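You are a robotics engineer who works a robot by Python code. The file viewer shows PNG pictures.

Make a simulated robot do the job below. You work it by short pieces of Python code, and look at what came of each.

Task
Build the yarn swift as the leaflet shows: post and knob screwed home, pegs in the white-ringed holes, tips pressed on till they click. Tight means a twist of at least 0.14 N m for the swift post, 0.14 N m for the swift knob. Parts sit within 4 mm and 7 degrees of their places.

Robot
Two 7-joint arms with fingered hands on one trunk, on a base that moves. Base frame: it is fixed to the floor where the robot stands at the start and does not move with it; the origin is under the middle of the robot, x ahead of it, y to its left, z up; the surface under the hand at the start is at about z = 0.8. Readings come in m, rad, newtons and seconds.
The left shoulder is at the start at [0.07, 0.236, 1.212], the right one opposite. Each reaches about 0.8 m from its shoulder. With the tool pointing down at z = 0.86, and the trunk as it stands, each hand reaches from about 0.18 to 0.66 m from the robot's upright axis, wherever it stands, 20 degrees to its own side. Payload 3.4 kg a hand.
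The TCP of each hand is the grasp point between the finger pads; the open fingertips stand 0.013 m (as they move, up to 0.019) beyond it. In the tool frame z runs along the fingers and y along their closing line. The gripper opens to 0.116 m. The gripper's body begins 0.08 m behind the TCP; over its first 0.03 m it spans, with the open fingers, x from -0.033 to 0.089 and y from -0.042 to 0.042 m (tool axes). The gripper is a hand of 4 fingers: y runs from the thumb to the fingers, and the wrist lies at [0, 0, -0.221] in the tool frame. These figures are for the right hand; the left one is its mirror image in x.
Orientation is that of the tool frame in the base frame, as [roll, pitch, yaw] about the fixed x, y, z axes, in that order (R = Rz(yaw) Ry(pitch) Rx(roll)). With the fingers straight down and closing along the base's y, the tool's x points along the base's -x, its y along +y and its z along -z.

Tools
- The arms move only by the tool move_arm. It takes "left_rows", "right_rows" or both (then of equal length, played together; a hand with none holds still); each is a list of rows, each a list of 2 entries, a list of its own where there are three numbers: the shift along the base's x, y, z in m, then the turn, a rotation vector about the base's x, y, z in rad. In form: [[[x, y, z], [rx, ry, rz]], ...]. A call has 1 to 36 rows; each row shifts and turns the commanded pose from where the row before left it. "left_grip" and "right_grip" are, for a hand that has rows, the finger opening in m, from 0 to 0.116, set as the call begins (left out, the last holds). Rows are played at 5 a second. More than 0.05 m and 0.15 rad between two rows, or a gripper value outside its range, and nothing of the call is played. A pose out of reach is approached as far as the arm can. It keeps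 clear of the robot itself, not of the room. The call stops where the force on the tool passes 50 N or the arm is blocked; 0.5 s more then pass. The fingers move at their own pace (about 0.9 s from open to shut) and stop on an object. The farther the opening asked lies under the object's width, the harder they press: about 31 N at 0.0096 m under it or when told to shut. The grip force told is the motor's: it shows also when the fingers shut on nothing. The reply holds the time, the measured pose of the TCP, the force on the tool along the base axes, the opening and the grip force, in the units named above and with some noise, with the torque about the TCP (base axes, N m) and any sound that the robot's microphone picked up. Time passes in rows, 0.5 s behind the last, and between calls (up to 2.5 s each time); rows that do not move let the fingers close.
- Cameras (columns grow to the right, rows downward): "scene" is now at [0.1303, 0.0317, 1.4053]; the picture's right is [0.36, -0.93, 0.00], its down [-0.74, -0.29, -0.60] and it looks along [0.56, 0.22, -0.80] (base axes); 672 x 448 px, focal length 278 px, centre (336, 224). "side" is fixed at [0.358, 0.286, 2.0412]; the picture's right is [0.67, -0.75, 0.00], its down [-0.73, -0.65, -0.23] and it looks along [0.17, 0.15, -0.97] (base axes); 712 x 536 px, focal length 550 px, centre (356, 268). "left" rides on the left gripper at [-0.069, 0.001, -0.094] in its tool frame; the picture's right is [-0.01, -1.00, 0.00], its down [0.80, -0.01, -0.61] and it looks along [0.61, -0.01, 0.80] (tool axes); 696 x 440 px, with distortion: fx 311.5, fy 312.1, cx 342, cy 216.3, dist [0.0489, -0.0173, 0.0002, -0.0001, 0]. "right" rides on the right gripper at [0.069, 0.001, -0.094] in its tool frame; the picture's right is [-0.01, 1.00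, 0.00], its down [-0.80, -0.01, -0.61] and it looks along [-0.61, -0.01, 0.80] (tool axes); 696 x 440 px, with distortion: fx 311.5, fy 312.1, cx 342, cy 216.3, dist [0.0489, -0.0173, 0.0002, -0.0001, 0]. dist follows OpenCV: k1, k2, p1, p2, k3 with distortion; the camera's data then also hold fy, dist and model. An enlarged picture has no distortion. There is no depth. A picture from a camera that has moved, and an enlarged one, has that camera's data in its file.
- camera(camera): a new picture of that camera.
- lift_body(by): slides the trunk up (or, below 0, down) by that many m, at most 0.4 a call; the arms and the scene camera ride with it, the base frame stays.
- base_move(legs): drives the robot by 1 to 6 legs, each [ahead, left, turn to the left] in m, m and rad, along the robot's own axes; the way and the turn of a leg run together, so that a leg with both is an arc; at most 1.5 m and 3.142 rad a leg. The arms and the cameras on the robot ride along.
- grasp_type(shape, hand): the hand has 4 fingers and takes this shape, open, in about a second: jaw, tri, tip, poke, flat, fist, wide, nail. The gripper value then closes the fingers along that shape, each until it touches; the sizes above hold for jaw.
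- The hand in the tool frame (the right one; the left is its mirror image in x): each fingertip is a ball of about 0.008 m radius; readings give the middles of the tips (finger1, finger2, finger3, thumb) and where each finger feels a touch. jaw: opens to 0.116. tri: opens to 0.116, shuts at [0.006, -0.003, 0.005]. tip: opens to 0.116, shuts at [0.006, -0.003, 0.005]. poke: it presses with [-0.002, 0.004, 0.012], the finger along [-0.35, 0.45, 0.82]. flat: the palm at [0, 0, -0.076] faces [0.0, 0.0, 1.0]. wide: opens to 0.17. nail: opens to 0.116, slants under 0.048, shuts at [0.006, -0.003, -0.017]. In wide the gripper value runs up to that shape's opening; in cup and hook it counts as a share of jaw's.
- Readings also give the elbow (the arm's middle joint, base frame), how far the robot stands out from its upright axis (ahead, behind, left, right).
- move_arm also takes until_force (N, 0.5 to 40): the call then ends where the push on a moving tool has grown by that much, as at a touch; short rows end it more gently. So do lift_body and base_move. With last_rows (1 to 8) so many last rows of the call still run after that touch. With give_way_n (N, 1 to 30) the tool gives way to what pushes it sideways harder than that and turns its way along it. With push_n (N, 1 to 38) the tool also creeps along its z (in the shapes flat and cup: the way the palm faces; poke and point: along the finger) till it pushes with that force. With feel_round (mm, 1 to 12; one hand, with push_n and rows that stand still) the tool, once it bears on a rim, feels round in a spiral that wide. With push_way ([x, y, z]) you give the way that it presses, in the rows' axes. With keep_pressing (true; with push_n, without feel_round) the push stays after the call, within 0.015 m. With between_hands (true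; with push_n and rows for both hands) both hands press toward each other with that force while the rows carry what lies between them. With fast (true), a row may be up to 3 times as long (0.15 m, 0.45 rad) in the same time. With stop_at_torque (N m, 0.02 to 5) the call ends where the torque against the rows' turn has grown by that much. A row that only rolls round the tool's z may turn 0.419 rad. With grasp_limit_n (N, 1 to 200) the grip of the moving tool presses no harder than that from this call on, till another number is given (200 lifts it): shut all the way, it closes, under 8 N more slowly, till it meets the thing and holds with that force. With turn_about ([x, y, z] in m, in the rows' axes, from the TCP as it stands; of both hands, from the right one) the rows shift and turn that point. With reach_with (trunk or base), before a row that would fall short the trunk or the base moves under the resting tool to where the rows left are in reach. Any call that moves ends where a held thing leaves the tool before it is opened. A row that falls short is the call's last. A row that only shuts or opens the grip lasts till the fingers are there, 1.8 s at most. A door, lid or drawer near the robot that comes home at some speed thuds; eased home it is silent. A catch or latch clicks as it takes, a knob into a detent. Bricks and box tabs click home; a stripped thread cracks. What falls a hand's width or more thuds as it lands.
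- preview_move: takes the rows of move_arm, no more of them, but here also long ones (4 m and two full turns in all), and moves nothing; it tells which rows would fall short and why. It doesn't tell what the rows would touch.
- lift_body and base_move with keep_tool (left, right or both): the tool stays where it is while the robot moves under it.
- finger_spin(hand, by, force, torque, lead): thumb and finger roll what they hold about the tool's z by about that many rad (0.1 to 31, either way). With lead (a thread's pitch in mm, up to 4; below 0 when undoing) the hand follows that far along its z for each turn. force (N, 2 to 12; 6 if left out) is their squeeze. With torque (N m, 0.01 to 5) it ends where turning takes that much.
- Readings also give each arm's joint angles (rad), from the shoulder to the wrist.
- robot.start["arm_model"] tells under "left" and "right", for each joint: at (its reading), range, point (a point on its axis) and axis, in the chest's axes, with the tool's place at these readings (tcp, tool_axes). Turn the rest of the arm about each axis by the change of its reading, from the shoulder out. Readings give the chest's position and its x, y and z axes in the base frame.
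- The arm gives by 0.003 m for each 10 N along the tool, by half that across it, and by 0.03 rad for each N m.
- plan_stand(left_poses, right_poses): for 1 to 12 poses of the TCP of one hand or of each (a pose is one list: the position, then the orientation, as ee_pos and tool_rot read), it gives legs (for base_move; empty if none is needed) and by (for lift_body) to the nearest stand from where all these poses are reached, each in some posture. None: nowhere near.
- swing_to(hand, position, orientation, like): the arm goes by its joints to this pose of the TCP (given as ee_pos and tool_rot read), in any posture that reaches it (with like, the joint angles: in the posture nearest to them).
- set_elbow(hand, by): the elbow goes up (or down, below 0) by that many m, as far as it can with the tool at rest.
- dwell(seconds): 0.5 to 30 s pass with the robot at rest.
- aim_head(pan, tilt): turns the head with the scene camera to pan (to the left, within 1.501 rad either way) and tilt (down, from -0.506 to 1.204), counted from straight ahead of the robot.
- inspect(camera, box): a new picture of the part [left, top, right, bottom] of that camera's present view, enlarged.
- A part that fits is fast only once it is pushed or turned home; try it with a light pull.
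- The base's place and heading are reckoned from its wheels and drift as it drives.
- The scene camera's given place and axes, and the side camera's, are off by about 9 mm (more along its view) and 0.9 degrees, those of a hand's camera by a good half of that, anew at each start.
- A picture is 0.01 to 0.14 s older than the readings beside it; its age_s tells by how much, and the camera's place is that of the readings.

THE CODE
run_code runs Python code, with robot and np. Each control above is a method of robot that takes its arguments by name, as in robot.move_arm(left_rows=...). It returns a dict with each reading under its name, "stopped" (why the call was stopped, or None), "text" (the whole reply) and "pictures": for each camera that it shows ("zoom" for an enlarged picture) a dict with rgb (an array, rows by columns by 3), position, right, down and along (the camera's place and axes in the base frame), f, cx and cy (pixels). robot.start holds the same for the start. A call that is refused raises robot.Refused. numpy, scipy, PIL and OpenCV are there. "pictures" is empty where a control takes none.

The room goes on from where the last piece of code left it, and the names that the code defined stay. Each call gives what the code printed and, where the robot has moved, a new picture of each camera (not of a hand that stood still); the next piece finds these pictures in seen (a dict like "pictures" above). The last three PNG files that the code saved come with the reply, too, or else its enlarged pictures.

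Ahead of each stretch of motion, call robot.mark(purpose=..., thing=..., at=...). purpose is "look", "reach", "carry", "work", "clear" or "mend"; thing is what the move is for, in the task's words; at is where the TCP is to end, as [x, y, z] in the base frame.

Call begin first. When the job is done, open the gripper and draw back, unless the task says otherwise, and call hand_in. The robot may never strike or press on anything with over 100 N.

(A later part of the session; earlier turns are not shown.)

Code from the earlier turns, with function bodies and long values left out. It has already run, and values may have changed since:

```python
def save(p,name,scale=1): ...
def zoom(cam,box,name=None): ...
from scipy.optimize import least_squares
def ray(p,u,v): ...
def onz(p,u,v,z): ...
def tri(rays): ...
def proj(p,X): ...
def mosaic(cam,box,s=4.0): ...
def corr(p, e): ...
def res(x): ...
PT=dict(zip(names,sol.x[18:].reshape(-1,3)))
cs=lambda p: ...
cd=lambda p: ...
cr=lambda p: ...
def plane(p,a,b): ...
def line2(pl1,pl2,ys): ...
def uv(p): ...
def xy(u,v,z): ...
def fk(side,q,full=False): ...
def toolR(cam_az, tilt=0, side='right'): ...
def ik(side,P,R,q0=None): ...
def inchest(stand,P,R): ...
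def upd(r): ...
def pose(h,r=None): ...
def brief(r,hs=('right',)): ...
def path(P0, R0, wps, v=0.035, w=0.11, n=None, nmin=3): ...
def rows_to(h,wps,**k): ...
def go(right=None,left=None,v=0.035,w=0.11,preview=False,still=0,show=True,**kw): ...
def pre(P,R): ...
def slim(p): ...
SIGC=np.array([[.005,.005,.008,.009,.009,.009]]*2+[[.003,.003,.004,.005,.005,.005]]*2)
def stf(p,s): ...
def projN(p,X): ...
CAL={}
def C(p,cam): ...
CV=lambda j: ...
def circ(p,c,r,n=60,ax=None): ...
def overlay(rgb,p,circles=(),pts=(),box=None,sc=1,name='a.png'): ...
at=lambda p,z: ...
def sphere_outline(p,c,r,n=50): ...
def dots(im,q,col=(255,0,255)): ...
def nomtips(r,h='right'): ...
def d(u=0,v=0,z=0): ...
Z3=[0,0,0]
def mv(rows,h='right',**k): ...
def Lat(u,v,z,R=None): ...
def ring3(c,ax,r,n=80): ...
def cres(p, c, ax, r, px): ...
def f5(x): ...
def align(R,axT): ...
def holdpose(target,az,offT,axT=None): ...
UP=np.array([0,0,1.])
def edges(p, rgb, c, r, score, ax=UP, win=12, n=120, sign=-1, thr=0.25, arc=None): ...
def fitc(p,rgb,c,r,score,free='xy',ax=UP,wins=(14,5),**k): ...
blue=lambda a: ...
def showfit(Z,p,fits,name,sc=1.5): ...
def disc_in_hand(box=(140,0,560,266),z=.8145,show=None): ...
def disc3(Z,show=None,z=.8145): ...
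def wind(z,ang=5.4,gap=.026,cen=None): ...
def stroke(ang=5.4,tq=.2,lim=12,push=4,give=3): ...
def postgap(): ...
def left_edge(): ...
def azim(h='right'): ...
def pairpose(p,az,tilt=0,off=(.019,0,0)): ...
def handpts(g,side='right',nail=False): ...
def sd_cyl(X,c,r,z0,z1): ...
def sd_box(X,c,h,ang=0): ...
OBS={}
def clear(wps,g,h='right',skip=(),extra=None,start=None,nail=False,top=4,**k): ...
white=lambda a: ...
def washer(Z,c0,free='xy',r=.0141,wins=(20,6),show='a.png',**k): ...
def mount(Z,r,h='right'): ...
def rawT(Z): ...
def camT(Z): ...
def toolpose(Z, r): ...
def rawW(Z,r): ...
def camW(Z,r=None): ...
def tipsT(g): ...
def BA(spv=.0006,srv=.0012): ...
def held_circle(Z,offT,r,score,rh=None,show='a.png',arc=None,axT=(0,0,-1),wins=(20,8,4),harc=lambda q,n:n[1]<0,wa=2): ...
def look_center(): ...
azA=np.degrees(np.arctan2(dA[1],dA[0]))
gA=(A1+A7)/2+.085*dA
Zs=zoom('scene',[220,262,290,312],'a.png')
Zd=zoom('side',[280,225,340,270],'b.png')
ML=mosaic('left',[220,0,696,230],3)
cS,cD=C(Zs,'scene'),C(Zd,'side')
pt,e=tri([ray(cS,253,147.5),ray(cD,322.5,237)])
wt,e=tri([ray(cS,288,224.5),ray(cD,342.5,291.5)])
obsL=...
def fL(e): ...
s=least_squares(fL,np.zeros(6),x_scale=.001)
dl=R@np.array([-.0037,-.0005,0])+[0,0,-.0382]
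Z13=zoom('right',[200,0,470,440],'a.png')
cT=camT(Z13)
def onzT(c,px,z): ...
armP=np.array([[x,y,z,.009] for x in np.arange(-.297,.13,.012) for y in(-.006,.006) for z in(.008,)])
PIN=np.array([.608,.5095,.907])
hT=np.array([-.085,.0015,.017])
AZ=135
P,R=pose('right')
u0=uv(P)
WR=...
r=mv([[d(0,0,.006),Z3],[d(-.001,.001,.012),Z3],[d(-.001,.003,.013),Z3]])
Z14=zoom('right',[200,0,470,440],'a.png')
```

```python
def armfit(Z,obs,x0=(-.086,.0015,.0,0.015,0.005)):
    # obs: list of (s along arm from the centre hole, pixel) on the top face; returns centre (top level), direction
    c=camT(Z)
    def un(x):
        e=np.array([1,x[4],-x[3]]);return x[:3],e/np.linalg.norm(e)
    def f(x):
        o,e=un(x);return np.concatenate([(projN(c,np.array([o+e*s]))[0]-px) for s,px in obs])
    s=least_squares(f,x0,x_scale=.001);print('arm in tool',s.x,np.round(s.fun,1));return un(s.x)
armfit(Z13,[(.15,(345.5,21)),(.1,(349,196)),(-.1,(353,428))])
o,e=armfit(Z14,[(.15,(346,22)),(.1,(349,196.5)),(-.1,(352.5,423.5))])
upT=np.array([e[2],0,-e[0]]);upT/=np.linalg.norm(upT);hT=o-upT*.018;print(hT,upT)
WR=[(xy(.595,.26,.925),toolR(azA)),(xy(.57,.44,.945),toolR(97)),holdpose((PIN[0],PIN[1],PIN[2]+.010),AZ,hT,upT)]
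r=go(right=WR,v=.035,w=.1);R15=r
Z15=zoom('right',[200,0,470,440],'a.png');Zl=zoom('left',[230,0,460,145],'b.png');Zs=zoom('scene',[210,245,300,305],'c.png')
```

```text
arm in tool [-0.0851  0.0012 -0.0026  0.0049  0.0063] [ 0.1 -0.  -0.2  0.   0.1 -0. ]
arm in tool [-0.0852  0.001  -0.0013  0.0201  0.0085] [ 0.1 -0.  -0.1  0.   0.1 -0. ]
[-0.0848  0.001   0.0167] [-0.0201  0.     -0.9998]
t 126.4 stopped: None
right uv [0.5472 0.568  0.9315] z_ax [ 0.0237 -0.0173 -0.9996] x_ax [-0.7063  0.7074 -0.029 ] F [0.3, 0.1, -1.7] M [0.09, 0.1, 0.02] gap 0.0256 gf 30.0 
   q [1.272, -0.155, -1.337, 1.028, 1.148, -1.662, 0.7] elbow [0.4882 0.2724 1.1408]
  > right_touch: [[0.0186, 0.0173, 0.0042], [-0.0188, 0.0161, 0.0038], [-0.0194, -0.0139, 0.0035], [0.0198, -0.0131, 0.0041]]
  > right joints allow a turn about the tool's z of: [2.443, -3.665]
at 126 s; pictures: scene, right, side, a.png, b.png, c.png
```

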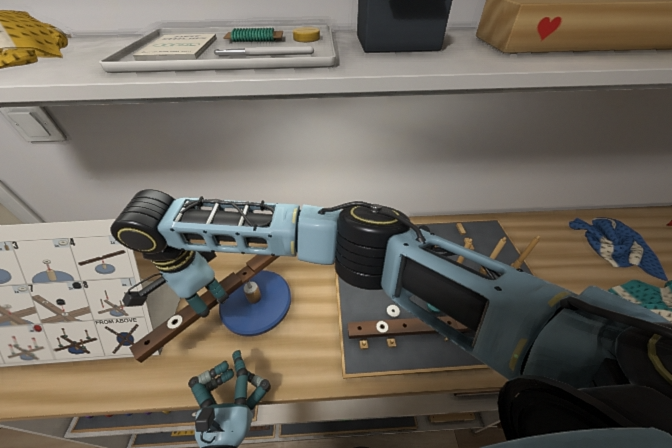

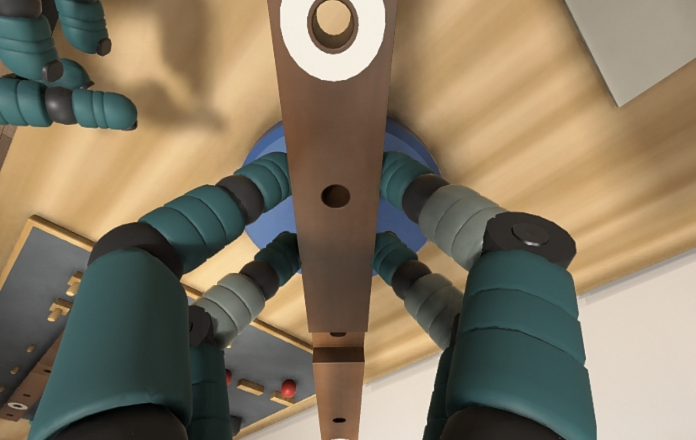

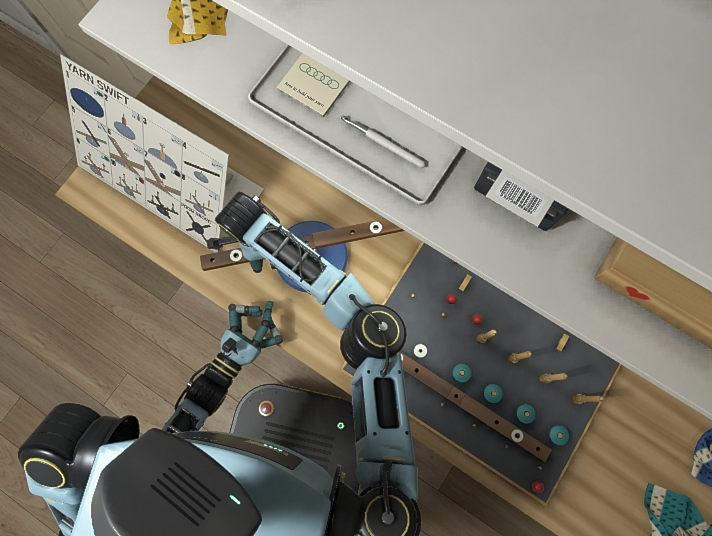

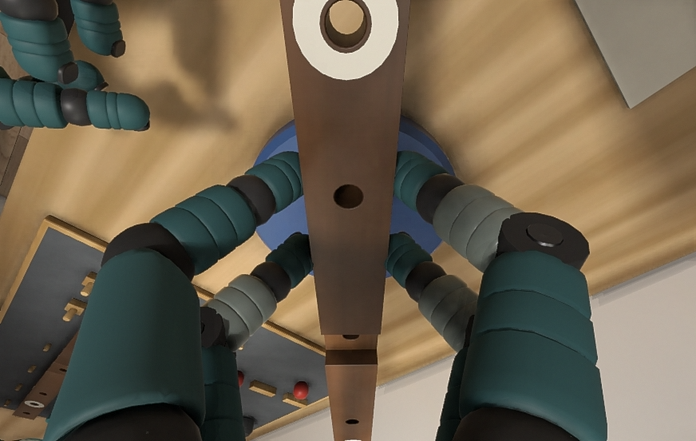

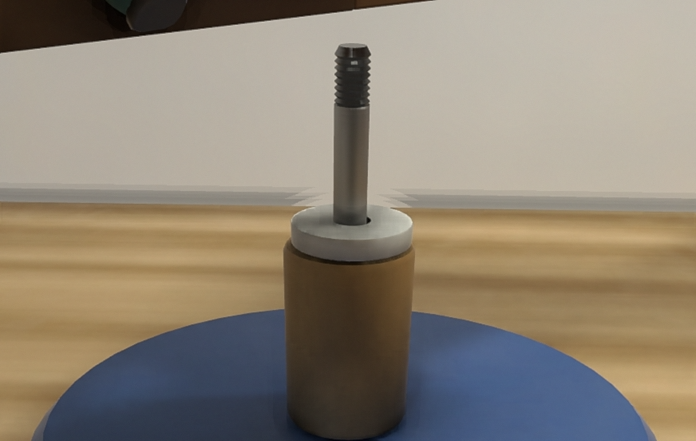

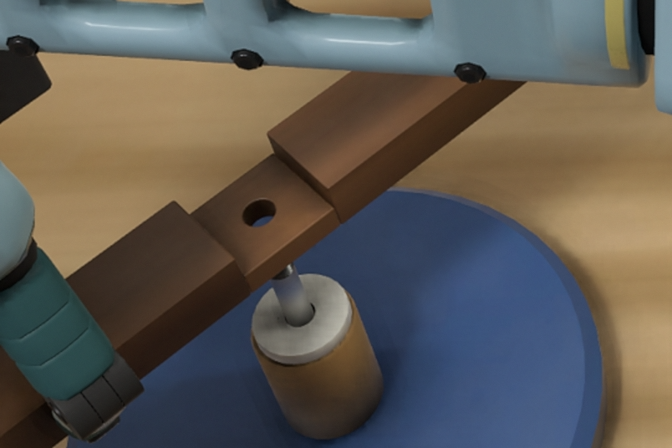

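```python
o,e=armfit(Z15,[(.15,(346,22)),(.1,(348.5,196.5)),(-.1,(352,421.5))])
Zs15=Zs;Zl15=Zl
Ma=mosaic('scene',[125,245,300,365],5.5);save(Ma,'a.png');Mb=mosaic('side',[195,200,410,290],5.5);save(Mb,'b.png')
Zl=zoom('left',[280,0,410,82],'c.png')
```

```text
arm in tool [-0.0851  0.0008 -0.0007  0.0268  0.0102] [-0.   0.   0.1 -0.  -0.   0. ]
at 126 s; pictures: a.png, b.png, c.png
```

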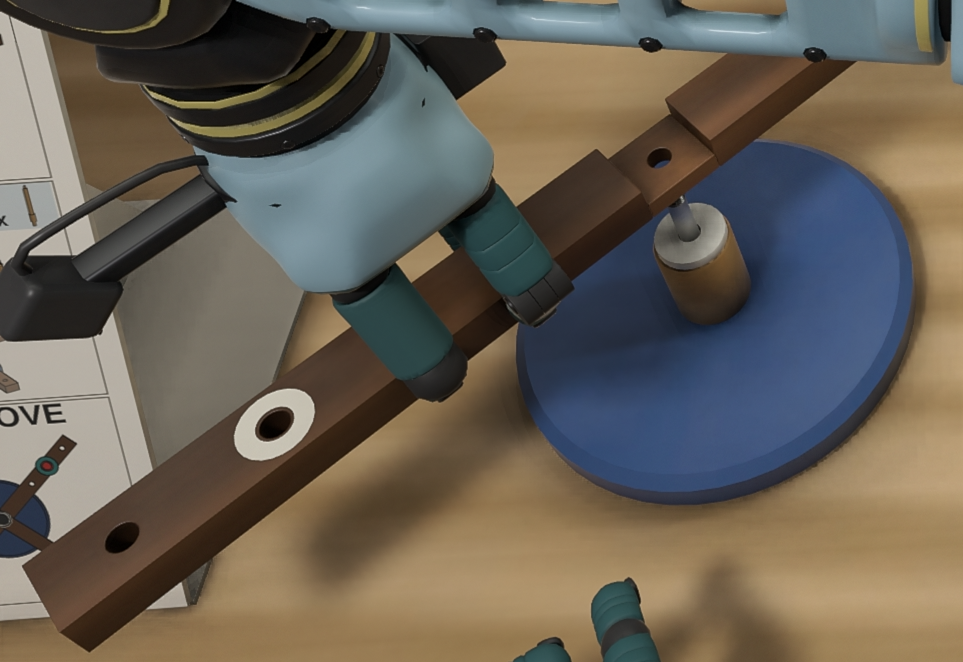

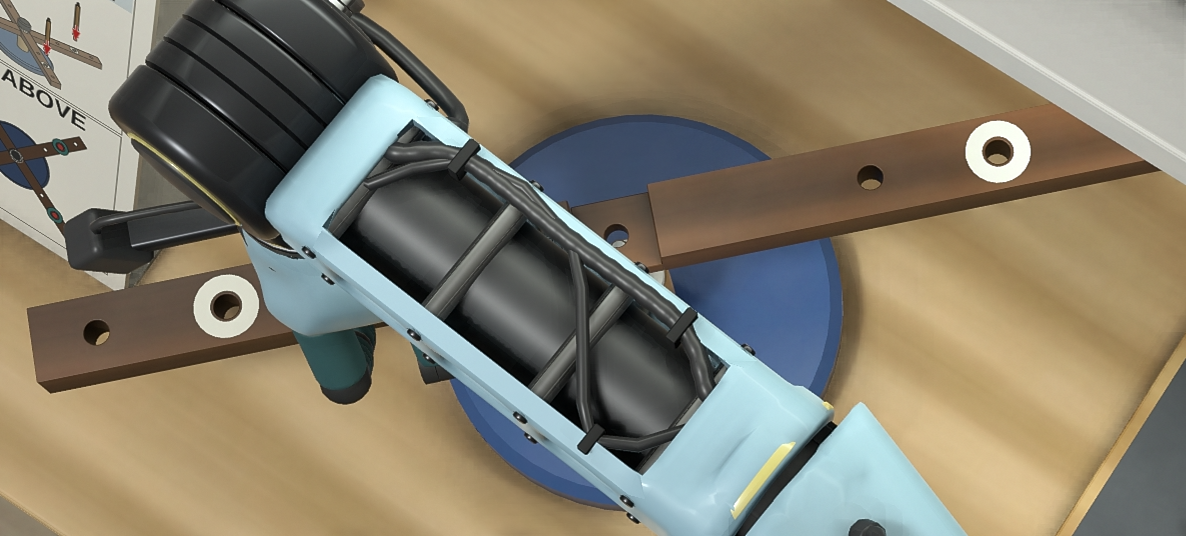

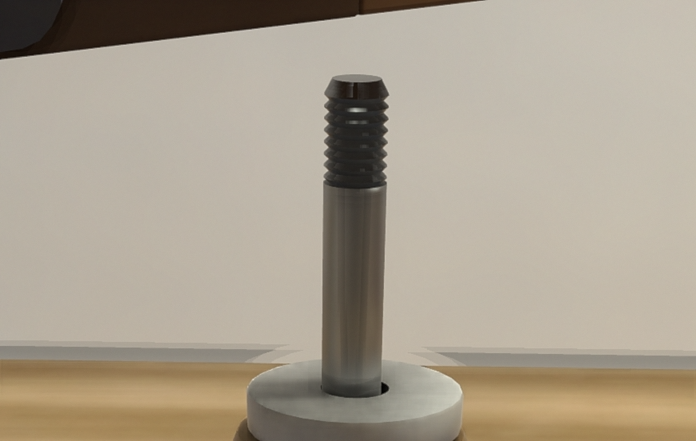

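```python
def rebase(c,X,px):
    # shift the principal point so that the known point X falls on px
    c=dict(c);q=projN(c,np.array([X]))[0];c['cx']+=px[0]-q[0];c['cy']+=px[1]-q[1];print('rebase px',np.round(np.array(px)-q,1));return c
cS=C(Zs15,'scene');fw=fitc(cS,Zs15['rgb'],wt,.014,white,wins=(8,4),arc=lambda q,n:n[1]<.3 and not(268<q[0]<310));print(uv(fw[0]),fw[3])
cS=rebase(cS,wt,projN(cS,np.array([fw[0]]))[0])
cD=C(Mb,'side');fd=fitc(cD,Mb['rgb'],xy(.608,.5096,.815),.085,blue);print('disc',uv(fd[0]),fd[3])
H,e1=tri([ray(cS,259.5,212.5),ray(cD,616.5,237)]);print('hole',uv(H),e1,'pin',uv(pt))
cA=C(Ma,'scene');cA=rebase(cA,H,(659.5,158))
A1p=tri([ray(cA,122,537.5),ray(cD,96.5,332.5)]);A2p=tri([ray(cA,274.5,424),ray(cD,226.5,305.5)]);print(uv(A1p[0]),uv(A2p[0]))
print('mid of rings',uv((onz(cD,226.5,305.5,A2p[0][2])+onz(cD,998,151.5,H[2]+.009))/2))
P,R=toolpose(Z15,R15);print('by hand',uv(P+R@o),uv(R@e))
Zw=zoom('right',[200,80,480,300]);fz=fitc(camW(Zw),Zw['rgb'],xy(.608,.5096,.815),.0852,blue,free='xy',wins=(12,6,3),n=240);print('disc by hand',uv(fz[0]),fz[3]);showfit(Zw,camW(Zw),[fz],'a.png')
```

```text
[0.6092 0.5094 0.8691] 0.494024323692661
rebase px [-1.3 -2.9]
disc [0.608  0.5097 0.815 ] 0.15053291604166227
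hole [0.6085 0.5087 0.9216] [0.0001, 0.0001] pin [0.6087 0.5097 0.9032]
rebase px [-0.7 -1.8]
[0.4683 0.6526 0.9294] [0.5039 0.6172 0.929 ]
mid of rings [0.6093 0.5097 0.9298]
by hand [0.6077 0.5084 0.934 ] [-0.6993  0.7148 -0.002 ]
disc by hand [0.6081 0.5075 0.815 ] 0.3206360826028525
at 126 s; pictures: a.png
```

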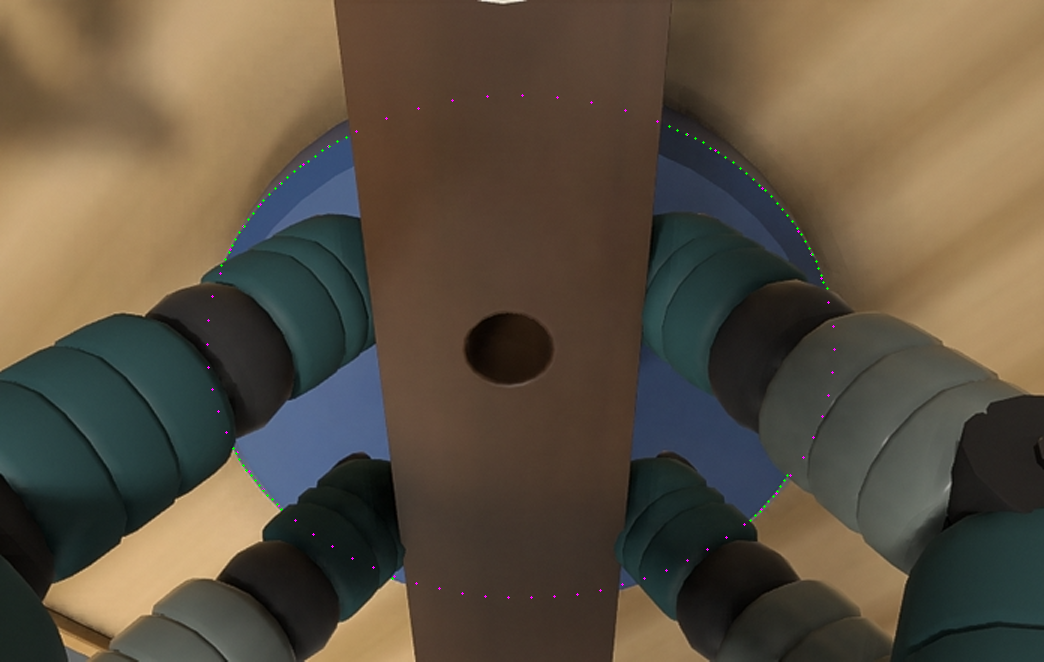

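```python
r=mv([[d(0,.0004,-.005),Z3]]+[[d(0,0,-.005),Z3]]*9,until_force=3)
Zl=zoom('left',[260,0,440,115],'a.png');Zs=zoom('scene',[215,255,295,310],'b.png')
```

```text
t 129.2 stopped: stopped in row 10 (right hand): the force on the tool changed by as much as was asked; the commanded pose now lies on the row's line, as far along as the tool got
right uv [0.5471 0.5698 0.8858] z_ax [ 0.0259 -0.0194 -0.9995] x_ax [-0.7069  0.7066 -0.032 ] F [-0.7, -0.1, 0.6] M [0.04, 0.02, 0.0] gap 0.0256 gf 29.7 
   q [1.201, -0.18, -1.377, 0.955, 1.098, -1.581, 0.67] elbow [0.4818 0.2744 1.1217]
  > right_touch: [[0.0192, 0.0165, 0.0047], [-0.0187, 0.0159, 0.004], [-0.0193, -0.0141, 0.0036], [0.0192, -0.014, 0.0041]]
  > right joints allow a turn about the tool's z of: [2.443, -3.665]
  > stopped in row 10 (right hand): the force on the tool changed by as much as was asked; the commanded pose now lies on the row's line, as far along as the tool got
at 129 s; pictures: scene, right, side, a.png, b.png
```

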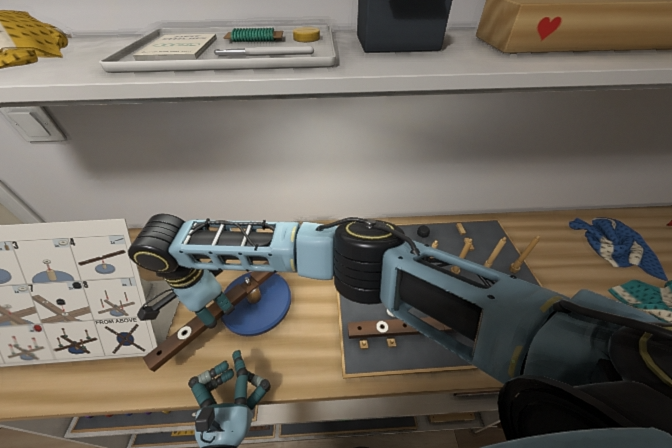

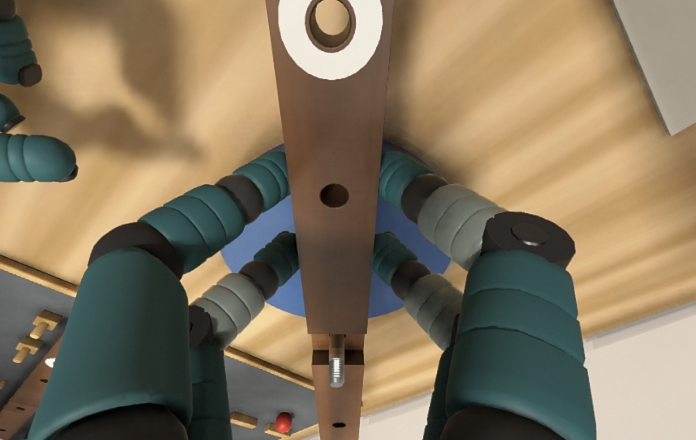

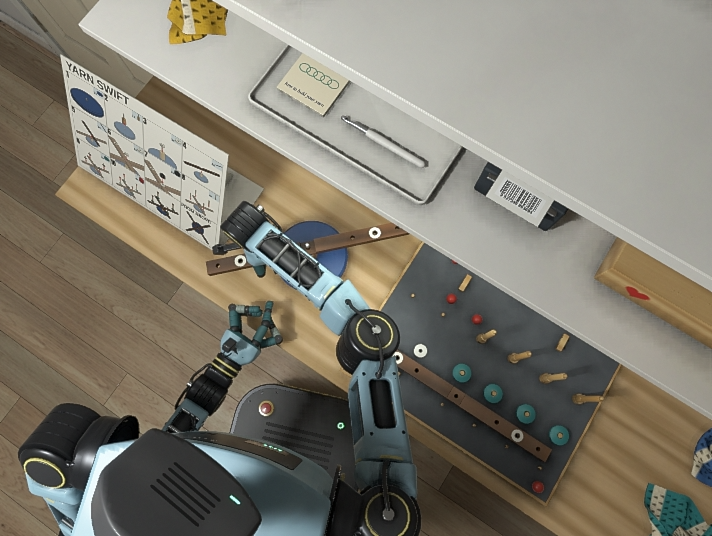

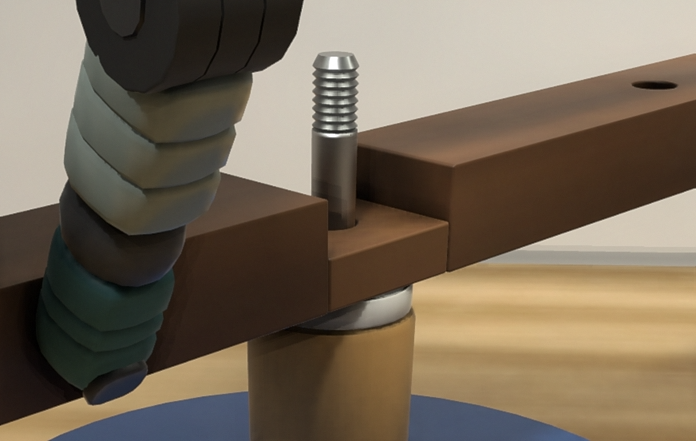

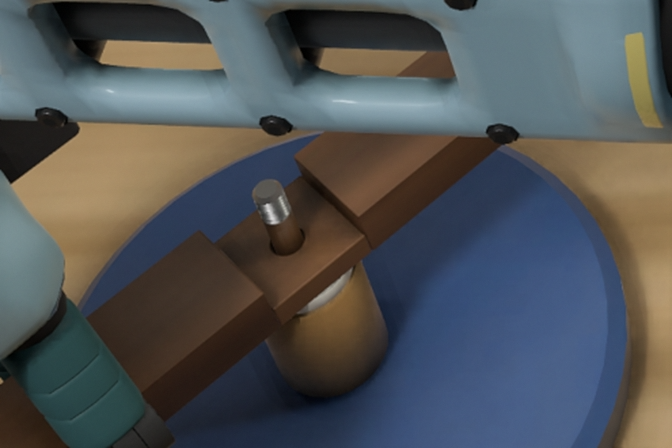

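```python
OBS['A']=('b',np.array([.6085,.5095,.879]),np.array([.015,.22,.0095]),45.6)
OBS['W1']=('c',uv(PT['W1']),.014,.8,.8125)
B1,B7=uv(PT['B1']),uv(PT['B7']);dB=(B1-B7)/np.linalg.norm(B1-B7);azB=np.degrees(np.arctan2(dB[1],dB[0]));gB=(B1+B7)/2+.07*dB;print(azB,gB)
robot.mark(purpose="clear",thing="lower arm",at=xy(.547,.565,.93).round(3).tolist())
r=mv([[Z3,Z3]]*2,right_grip=.042)
P,R=pose('right');u0=uv(P)
WR=[(xy(u0[0],u0[1],.922),R),(xy(.545,.50,.95),toolR(125)),(xy(.525,.28,.925),toolR(98)),(xy(gB[0],gB[1]+.005,.858),toolR(azB))]
OBS['Lhand']=('b',np.array([.40,.51,.90]),np.array([.07,.08,.06]),0)
clear(WR,.042,v=.04,top=5);clear([(xy(gB[0],gB[1],.8235),toolR(azB))],.042,start=WR[-1],top=7)
robot.mark(purpose="reach",thing="upper arm",at=xy(gB[0],gB[1],.8235).round(3).tolist())
r=go(right=WR,v=.04);R16=r
Z16=zoom('right',[200,0,470,440],'a.png');Mb=mosaic('side',[195,200,410,290],5.5);save(Mb,'b.png');Zl=zoom('left',[260,0,440,115],'c.png')
```

```text
89.9297749973346 [0.5165 0.1376 0.8252]
t 130.4 stopped: None
right uv [0.5471 0.5696 0.8849] z_ax [ 0.0245 -0.018  -0.9995] x_ax [-0.7069  0.7066 -0.03  ] F [0.2, -0.3, 0.2] M [0.0, -0.02, 0.01] gap 0.0428 gf 0.0 
   q [1.199, -0.18, -1.377, 0.956, 1.098, -1.58, 0.67] elbow [0.4818 0.2744 1.1217]
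  > left_mean force: [0.24, 0.21, -0.01]
  > right_mean force: [0.21, 0.13, 0.49]
  > right joints allow a turn about the tool's z of: [2.443, -3.665]
15 rows; [('A', 6, 'tip', 1), ('Lhand', 12, 'knuckle', 3), ('B', 23, 'tip', 15), ('q2', 32, 'tip', 14), ('W1', 34, 'tip', 15)]
3 rows; [('tray', 5, 'tip', 3), ('B', 5, 'tip', 3), ('W1', 8, 'tip', 3), ('bench', 11, 'tip', 3), ('G1', 12, 'finger', 3), ('pinG1', 25, 'finger', 3), ('s1', 25, 'tip', 3)]
t 134.8 stopped: None
right uv [0.5164 0.1447 0.8574] z_ax [ 0.0016  0.007  -1.    ] x_ax [0.0004 1.     0.007 ] F [0.9, -0.4, -0.2] M [0.01, 0.02, -0.03] gap 0.0428 gf 0.0 
   q [0.712, 1.487, -1.213, 2.349, 1.161, -1.262, 1.267] elbow [ 0.405  -0.1207  1.1804]
  > right joints allow a turn about the tool's z of: [1.745, -4.189]
at 135 s; pictures: scene, right, side, a.png, b.png, c.png
```

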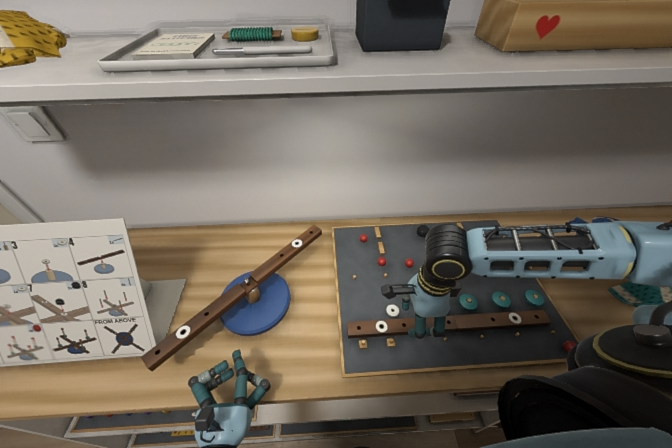

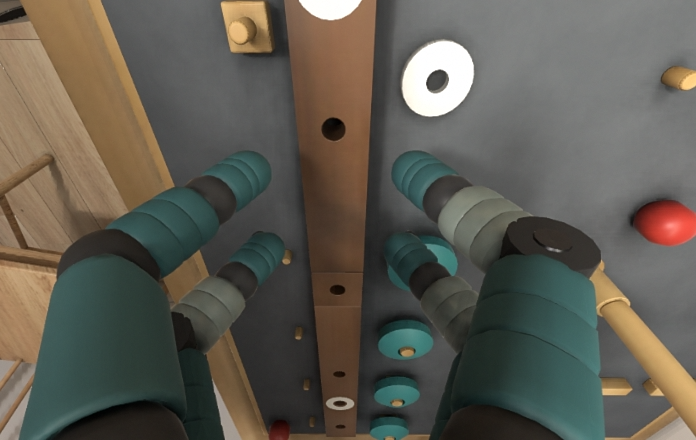

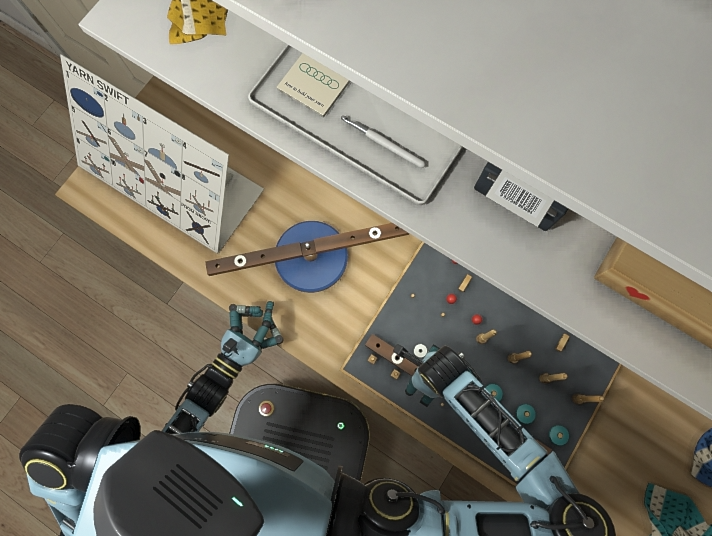

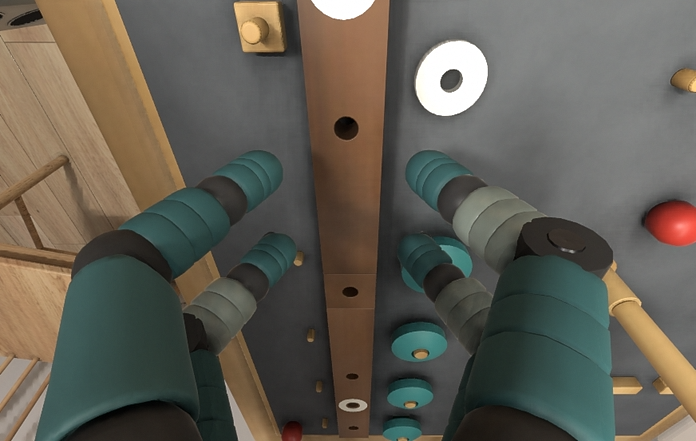

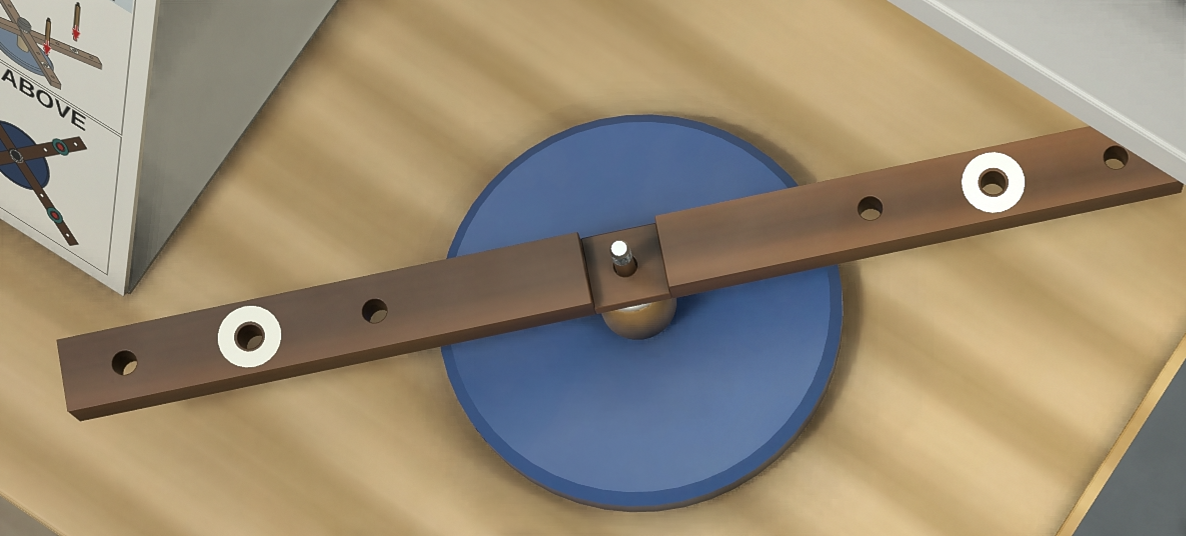

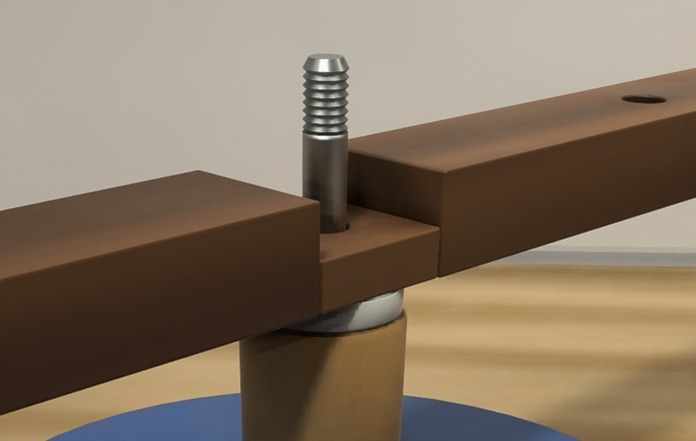

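```python
cD=C(Mb,'side');Ah={n:uv(onz(cD,*px,.887)) for n,px in dict(a1=(124.5,363),a2=(249.5,336.5),a3=(374.5,310.5),a5=(870,208),a6=(993.5,182),a7=(1115.5,157)).items()}
print(Ah);dd=Ah['a1']-Ah['a7'];azA2=np.degrees(np.arctan2(dd[1],dd[0]));print(azA2,np.linalg.norm(dd),(Ah['a2']+Ah['a6'])/2)
o,e=armfit(Z16,[(.1,(346.5,128)),(0,(350.5,292)),(-.1,(352.5,376.5)),(-.15,(353.5,406))],x0=(-.075,0,.032,0,0))
P,R=pose('right');dl=R@np.array([o[0]+.07,o[1]+.07*e[1]-.0008,0]);dl[2]=-(o[2]+.0015)
print(dl)
r=mv([[(dl*k).tolist(),(np.array([0,0,-e[1]])*k).tolist()] for k in(.2,.35,.3,.15)])
r=mv([[Z3,Z3]]*4,right_grip=0.0,grasp_limit_n=30);print(r['right_fingertips'])
robot.mark(purpose="carry",thing="upper arm",at=xy(.559,.46,.887).round(3).tolist())
r=mv([[d(0,0,.006),Z3],[d(0,.001,.012),Z3],[d(0,.003,.013),Z3]])
Z17=zoom('right',[200,0,470,440],'a.png')
```

```text
{'a1': array([0.4669, 0.6519, 0.887 ]), 'a2': array([0.5024, 0.6166, 0.887 ]), 'a3': array([0.5379, 0.581 , 0.887 ]), 'a5': array([0.6794, 0.439 , 0.887 ]), 'a6': array([0.7151, 0.4035, 0.887 ]), 'a7': array([0.7503, 0.3681, 0.887 ])}
134.9615068555808 0.40104389401143975 [0.6088 0.51   0.887 ]
arm in tool [-0.0757  0.0002  0.031  -0.0133  0.0015] [-0.   0.   0.  -0.2  0.1  0.4 -0.1 -0.3]
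[ 0.0004 -0.0057 -0.0325]
t 136.1 stopped: None
right uv [0.5155 0.1372 0.8253] z_ax [ 0.0016  0.008  -1.    ] x_ax [0.0004 1.     0.008 ] F [0.3, 0.2, -0.2] M [-0.02, 0.0, 0.04] gap 0.0428 gf 0.1 
   q [0.654, 1.457, -1.255, 2.29, 1.086, -1.192, 1.262] elbow [ 0.4085 -0.1202  1.1696]
  > right joints allow a turn about the tool's z of: [1.745, -4.189]
t 137.8 stopped: None
right uv [0.5156 0.137  0.8249] z_ax [ 0.0016  0.007  -1.    ] x_ax [0.0004 1.     0.007 ] F [-0.4, -1.0, 0.2] M [-0.08, -0.02, 0.04] gap 0.0259 gf 29.3 
   q [0.654, 1.456, -1.257, 2.288, 1.082, -1.194, 1.264] elbow [ 0.4085 -0.1202  1.1696]
  > left_mean force: [-0.17, -0.07, -0.02]
  > right_mean force: [-0.17, -0.14, -0.04]
  > right_touch: [[0.019, 0.0161, 0.004], [-0.0197, 0.0159, 0.0038], [-0.0188, -0.0132, 0.0036], [0.0198, -0.0139, 0.0043]]
  > right joints allow a turn about the tool's z of: [1.745, -4.189]
[[0.0186, 0.021, 0.0048], [-0.0186, 0.0209, 0.0043], [-0.0185, -0.0179, 0.0044], [0.0193, -0.0181, 0.005]]
t 139.6 stopped: None
right uv [0.5151 0.1405 0.8574] z_ax [-0.0006  0.005  -1.    ] x_ax [0.0054 1.     0.005 ] F [0.7, -0.2, -1.5] M [0.09, 0.0, 0.0] gap 0.026 gf 30.2 
   q [0.698, 1.491, -1.203, 2.351, 1.159, -1.264, 1.272] elbow [ 0.4011 -0.1236  1.1826]
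  > right_touch: [[0.0191, 0.0163, 0.0041], [-0.0192, 0.0156, 0.0048], [-0.0183, -0.0141, 0.0041], [0.0188, -0.014, 0.0045]]
  > right joints allow a turn about the tool's z of: [1.745, -4.189]
at 140 s; pictures: scene, right, side, a.png
```

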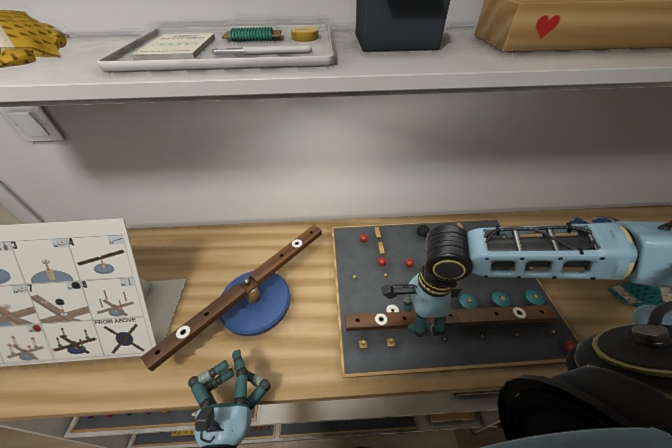

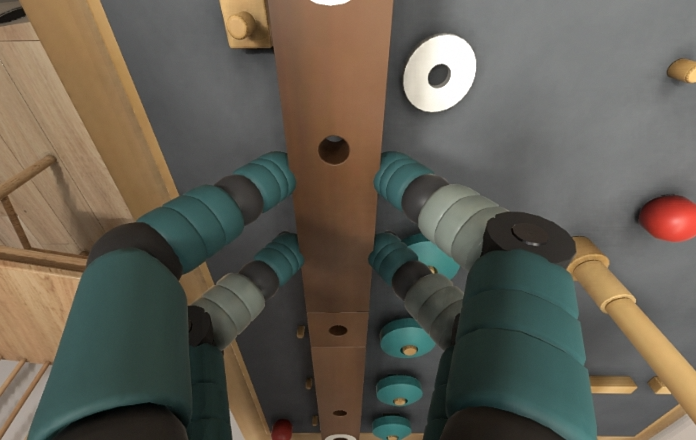

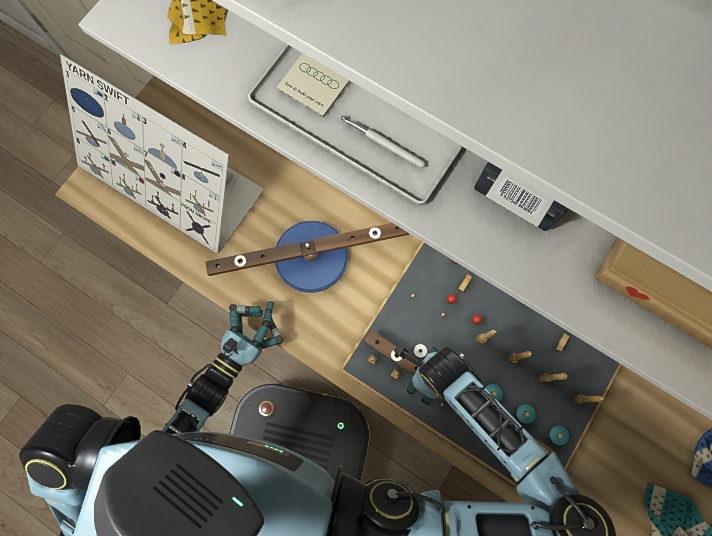

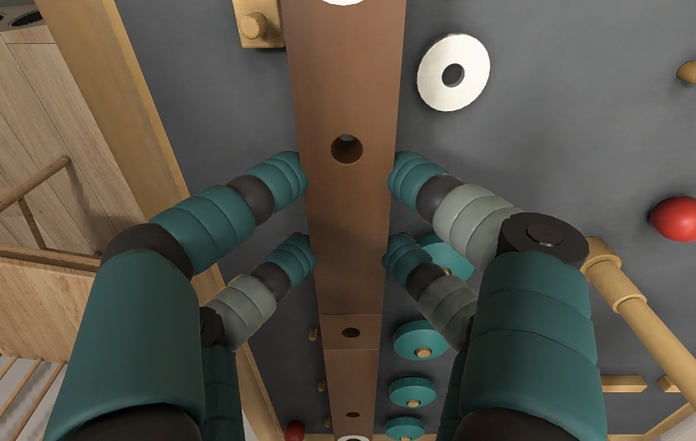

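```python
o,e=armfit(Z17,[(.1,(346.5,149.5)),(0,(351,332)),(-.1,(352.5,414.5))],x0=(-.07,0,0,0,0))
upT=np.array([e[2],0,-e[0]]);upT/=np.linalg.norm(upT);upT[0]-=.005;hT=o-upT*.018
armP=np.array([[x,y,z,.009] for x in np.arange(-.282,.145,.012) for y in(-.006,.006) for z in(.008,)])
AZ=azA2+90+np.degrees(e[1])
WR=[(xy(.52,.22,.92),toolR(93)),(xy(.535,.34,.95),toolR(125)),(xy(.552,.42,.95),toolR(185)),holdpose((.6083,.5095,PIN[2]+.009),AZ,hT,upT)]
clear(WR,.026,extra=armP,skip=('B','tray','bench'),v=.035,w=.115,top=8)
r=go(right=WR,v=.035,w=.115,preview=True)
if 'every row is in reach' in r['text']:
    r=go(right=WR,v=.035,w=.115);R18=r
    Z18=zoom('right',[200,0,470,440],'a.png');Ma=mosaic('scene',[150,220,330,375],5);save(Ma,'b.png');Mb=mosaic('side',[215,160,410,345],5);save(Mb,'c.png')
```

```text
arm in tool [-0.0701  0.0009  0.0009  0.001   0.0045] [ 0.1 -0.  -0.2  0.   0.2 -0. ]
25 rows; [('Lhand', -27, 'held', 9), ('P1', -9, 'held', 8), ('pin', 10, 'held', 25), ('q2', 20, 'held', 1), ('q1', 20, 'held', 1), ('P2', 20, 'held', 7), ('s3', 29, 'held', 1), ('A', 29, 'held', 25)]
25 every row is in reach
right fingertips at the last pose, as now bent (base frame): [[0.455, 0.537, 0.93], [0.478, 0.568, 0.93], [0.509, 0.545, 0.93], [0.487, 0.514, 0.93]]
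t 145.2 stopped: None
right uv [0.5598 0.4566 0.9354] z_ax [ 0.0202 -0.0035 -0.9998] x_ax [-0.7172 -0.6968 -0.012 ] F [-3.7, -9.5, 0.3] M [-0.31, -0.38, -0.95] gap 0.0234 gf 30.1 
   q [1.265, 0.298, -1.388, 1.578, 1.258, -1.665, -0.75] elbow [0.5356 0.1551 1.1387]
  > left_touch: [[-0.0105, 0.0327, -0.0321], [0.0099, 0.0386, -0.0654], -, [-0.0006, 0.0054, 0.0068]]
  > right_touch: [[0.0199, 0.0194, 0.0043], -, -, [0.0202, -0.0158, 0.0047]]
  > right joints allow a turn about the tool's z of: [4.014, -2.269]
at 145 s; pictures: scene, right, side, a.png, b.png, c.png
```

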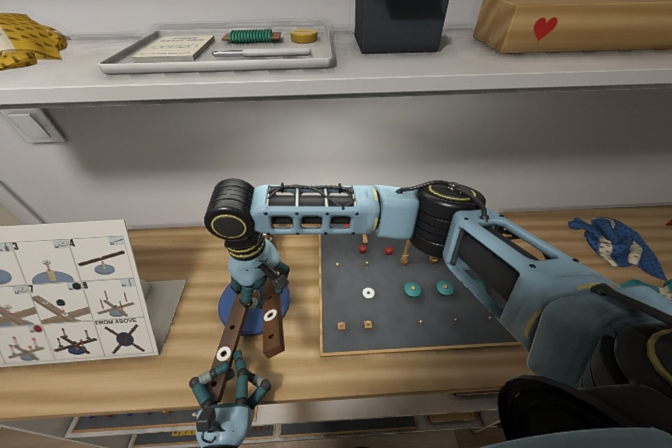

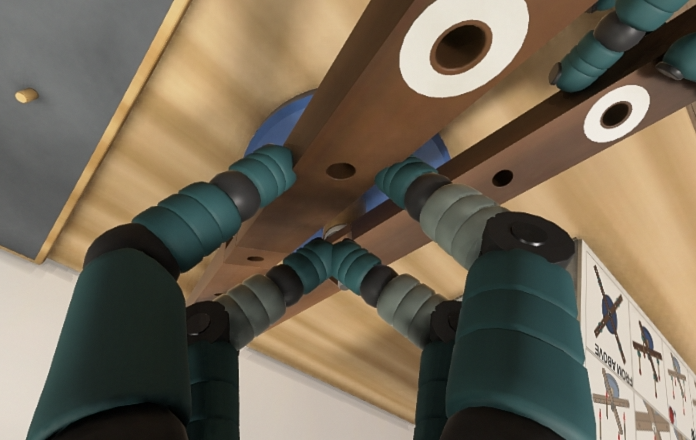

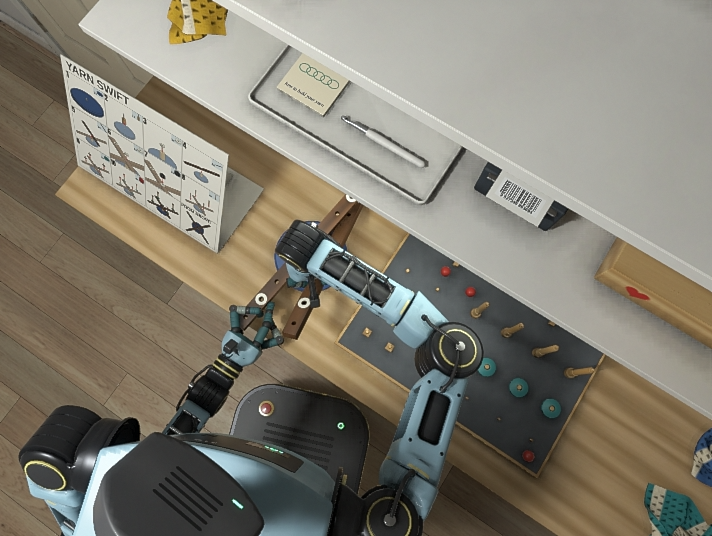

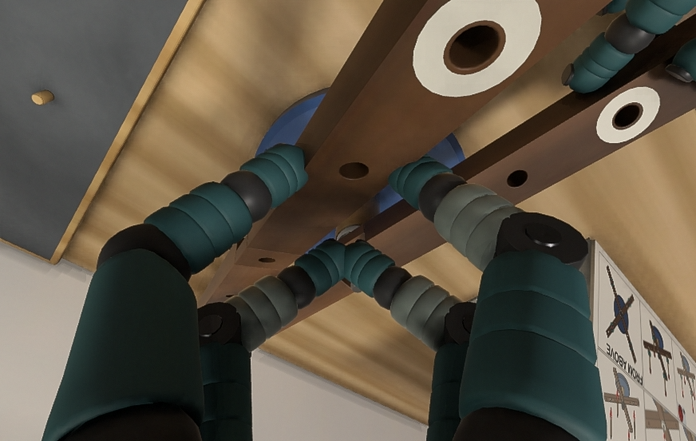

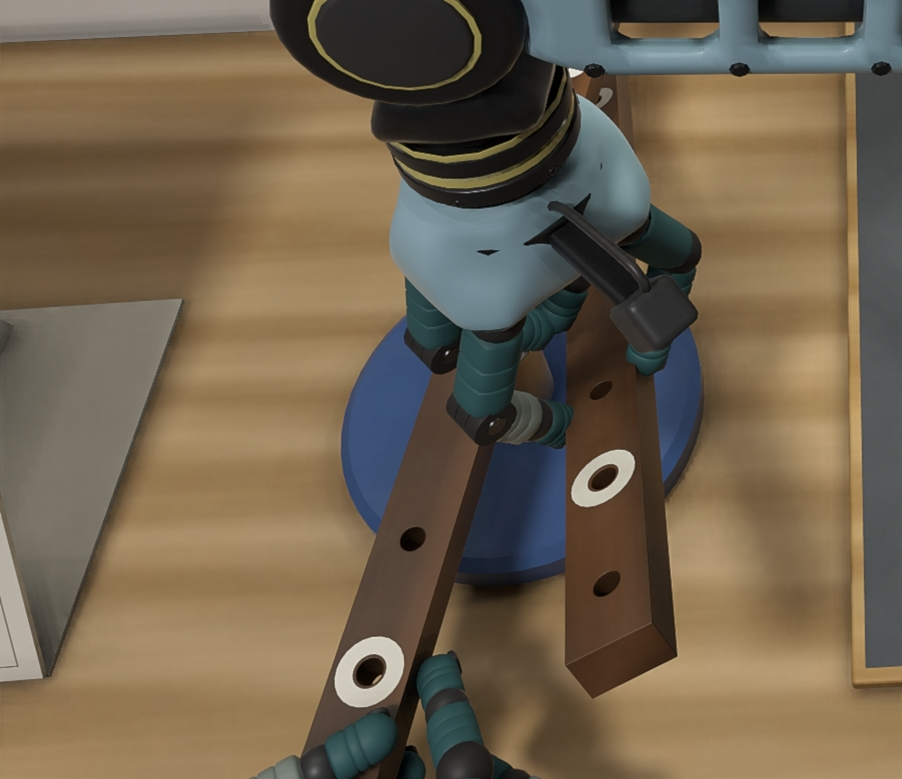

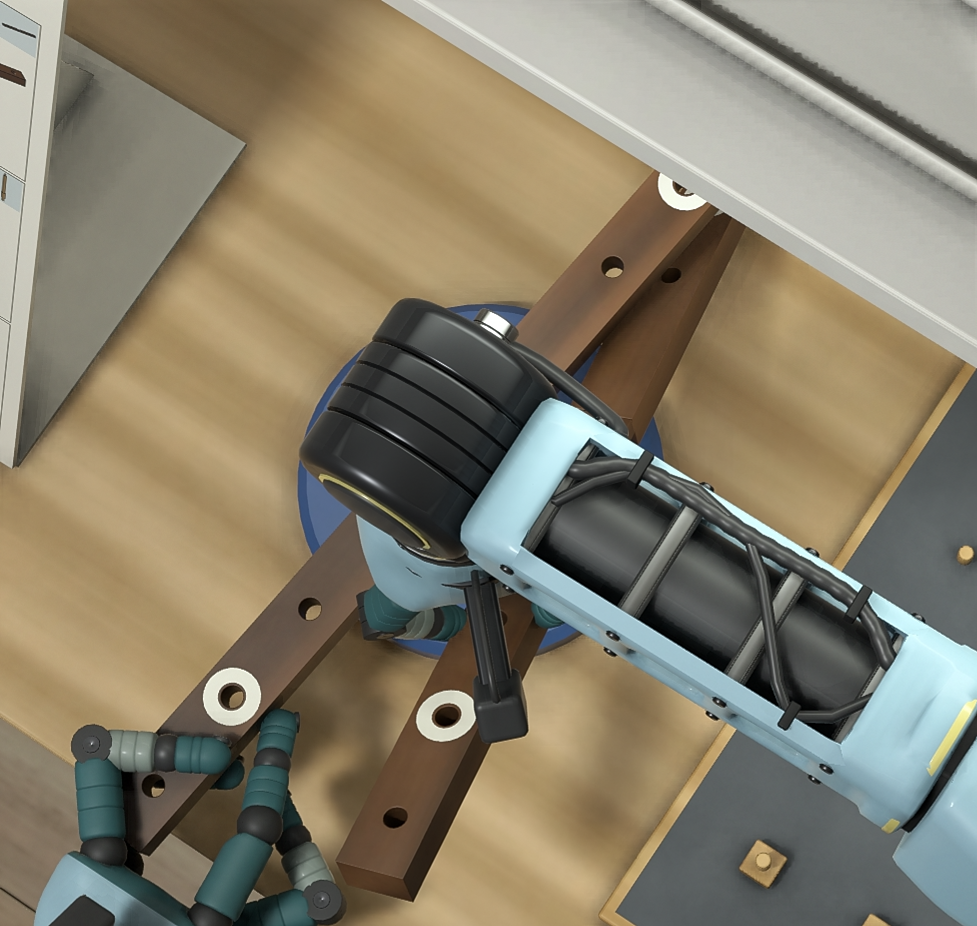

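```python
Ma18,Mb18=Ma,Mb
print(R18['left_wrist_force'],R18['left_moment'],R18['right_fingertips'],R18['left_fingertips'],uv(R18['left_ee_pos']))
ML=mosaic('left',[60,0,696,400],2);save(ML,'a.png')
Mt=mosaic('side',[330,225,620,490],4.5);save(Mt,'b.png')
Mr18=mosaic('right',[150,0,696,400],2.6);save(Mr18,'c.png')
```

```text
[0.0, -3.8, -1.0] [0.0, -0.11, 0.11] [[0.02, 0.0226, 0.0042], [-0.0188, 0.0044, -0.0015], [-0.019, -0.0051, -0.001], [0.0223, -0.0195, 0.0029]] [[-0.0191, 0.0125, -0.0215], [0.0189, 0.0127, -0.0213], [0.0186, -0.0127, -0.0213], [-0.0012, 0.0001, 0.0063]] [0.4533 0.5071 0.8723]
at 145 s; pictures: a.png, b.png, c.png
```

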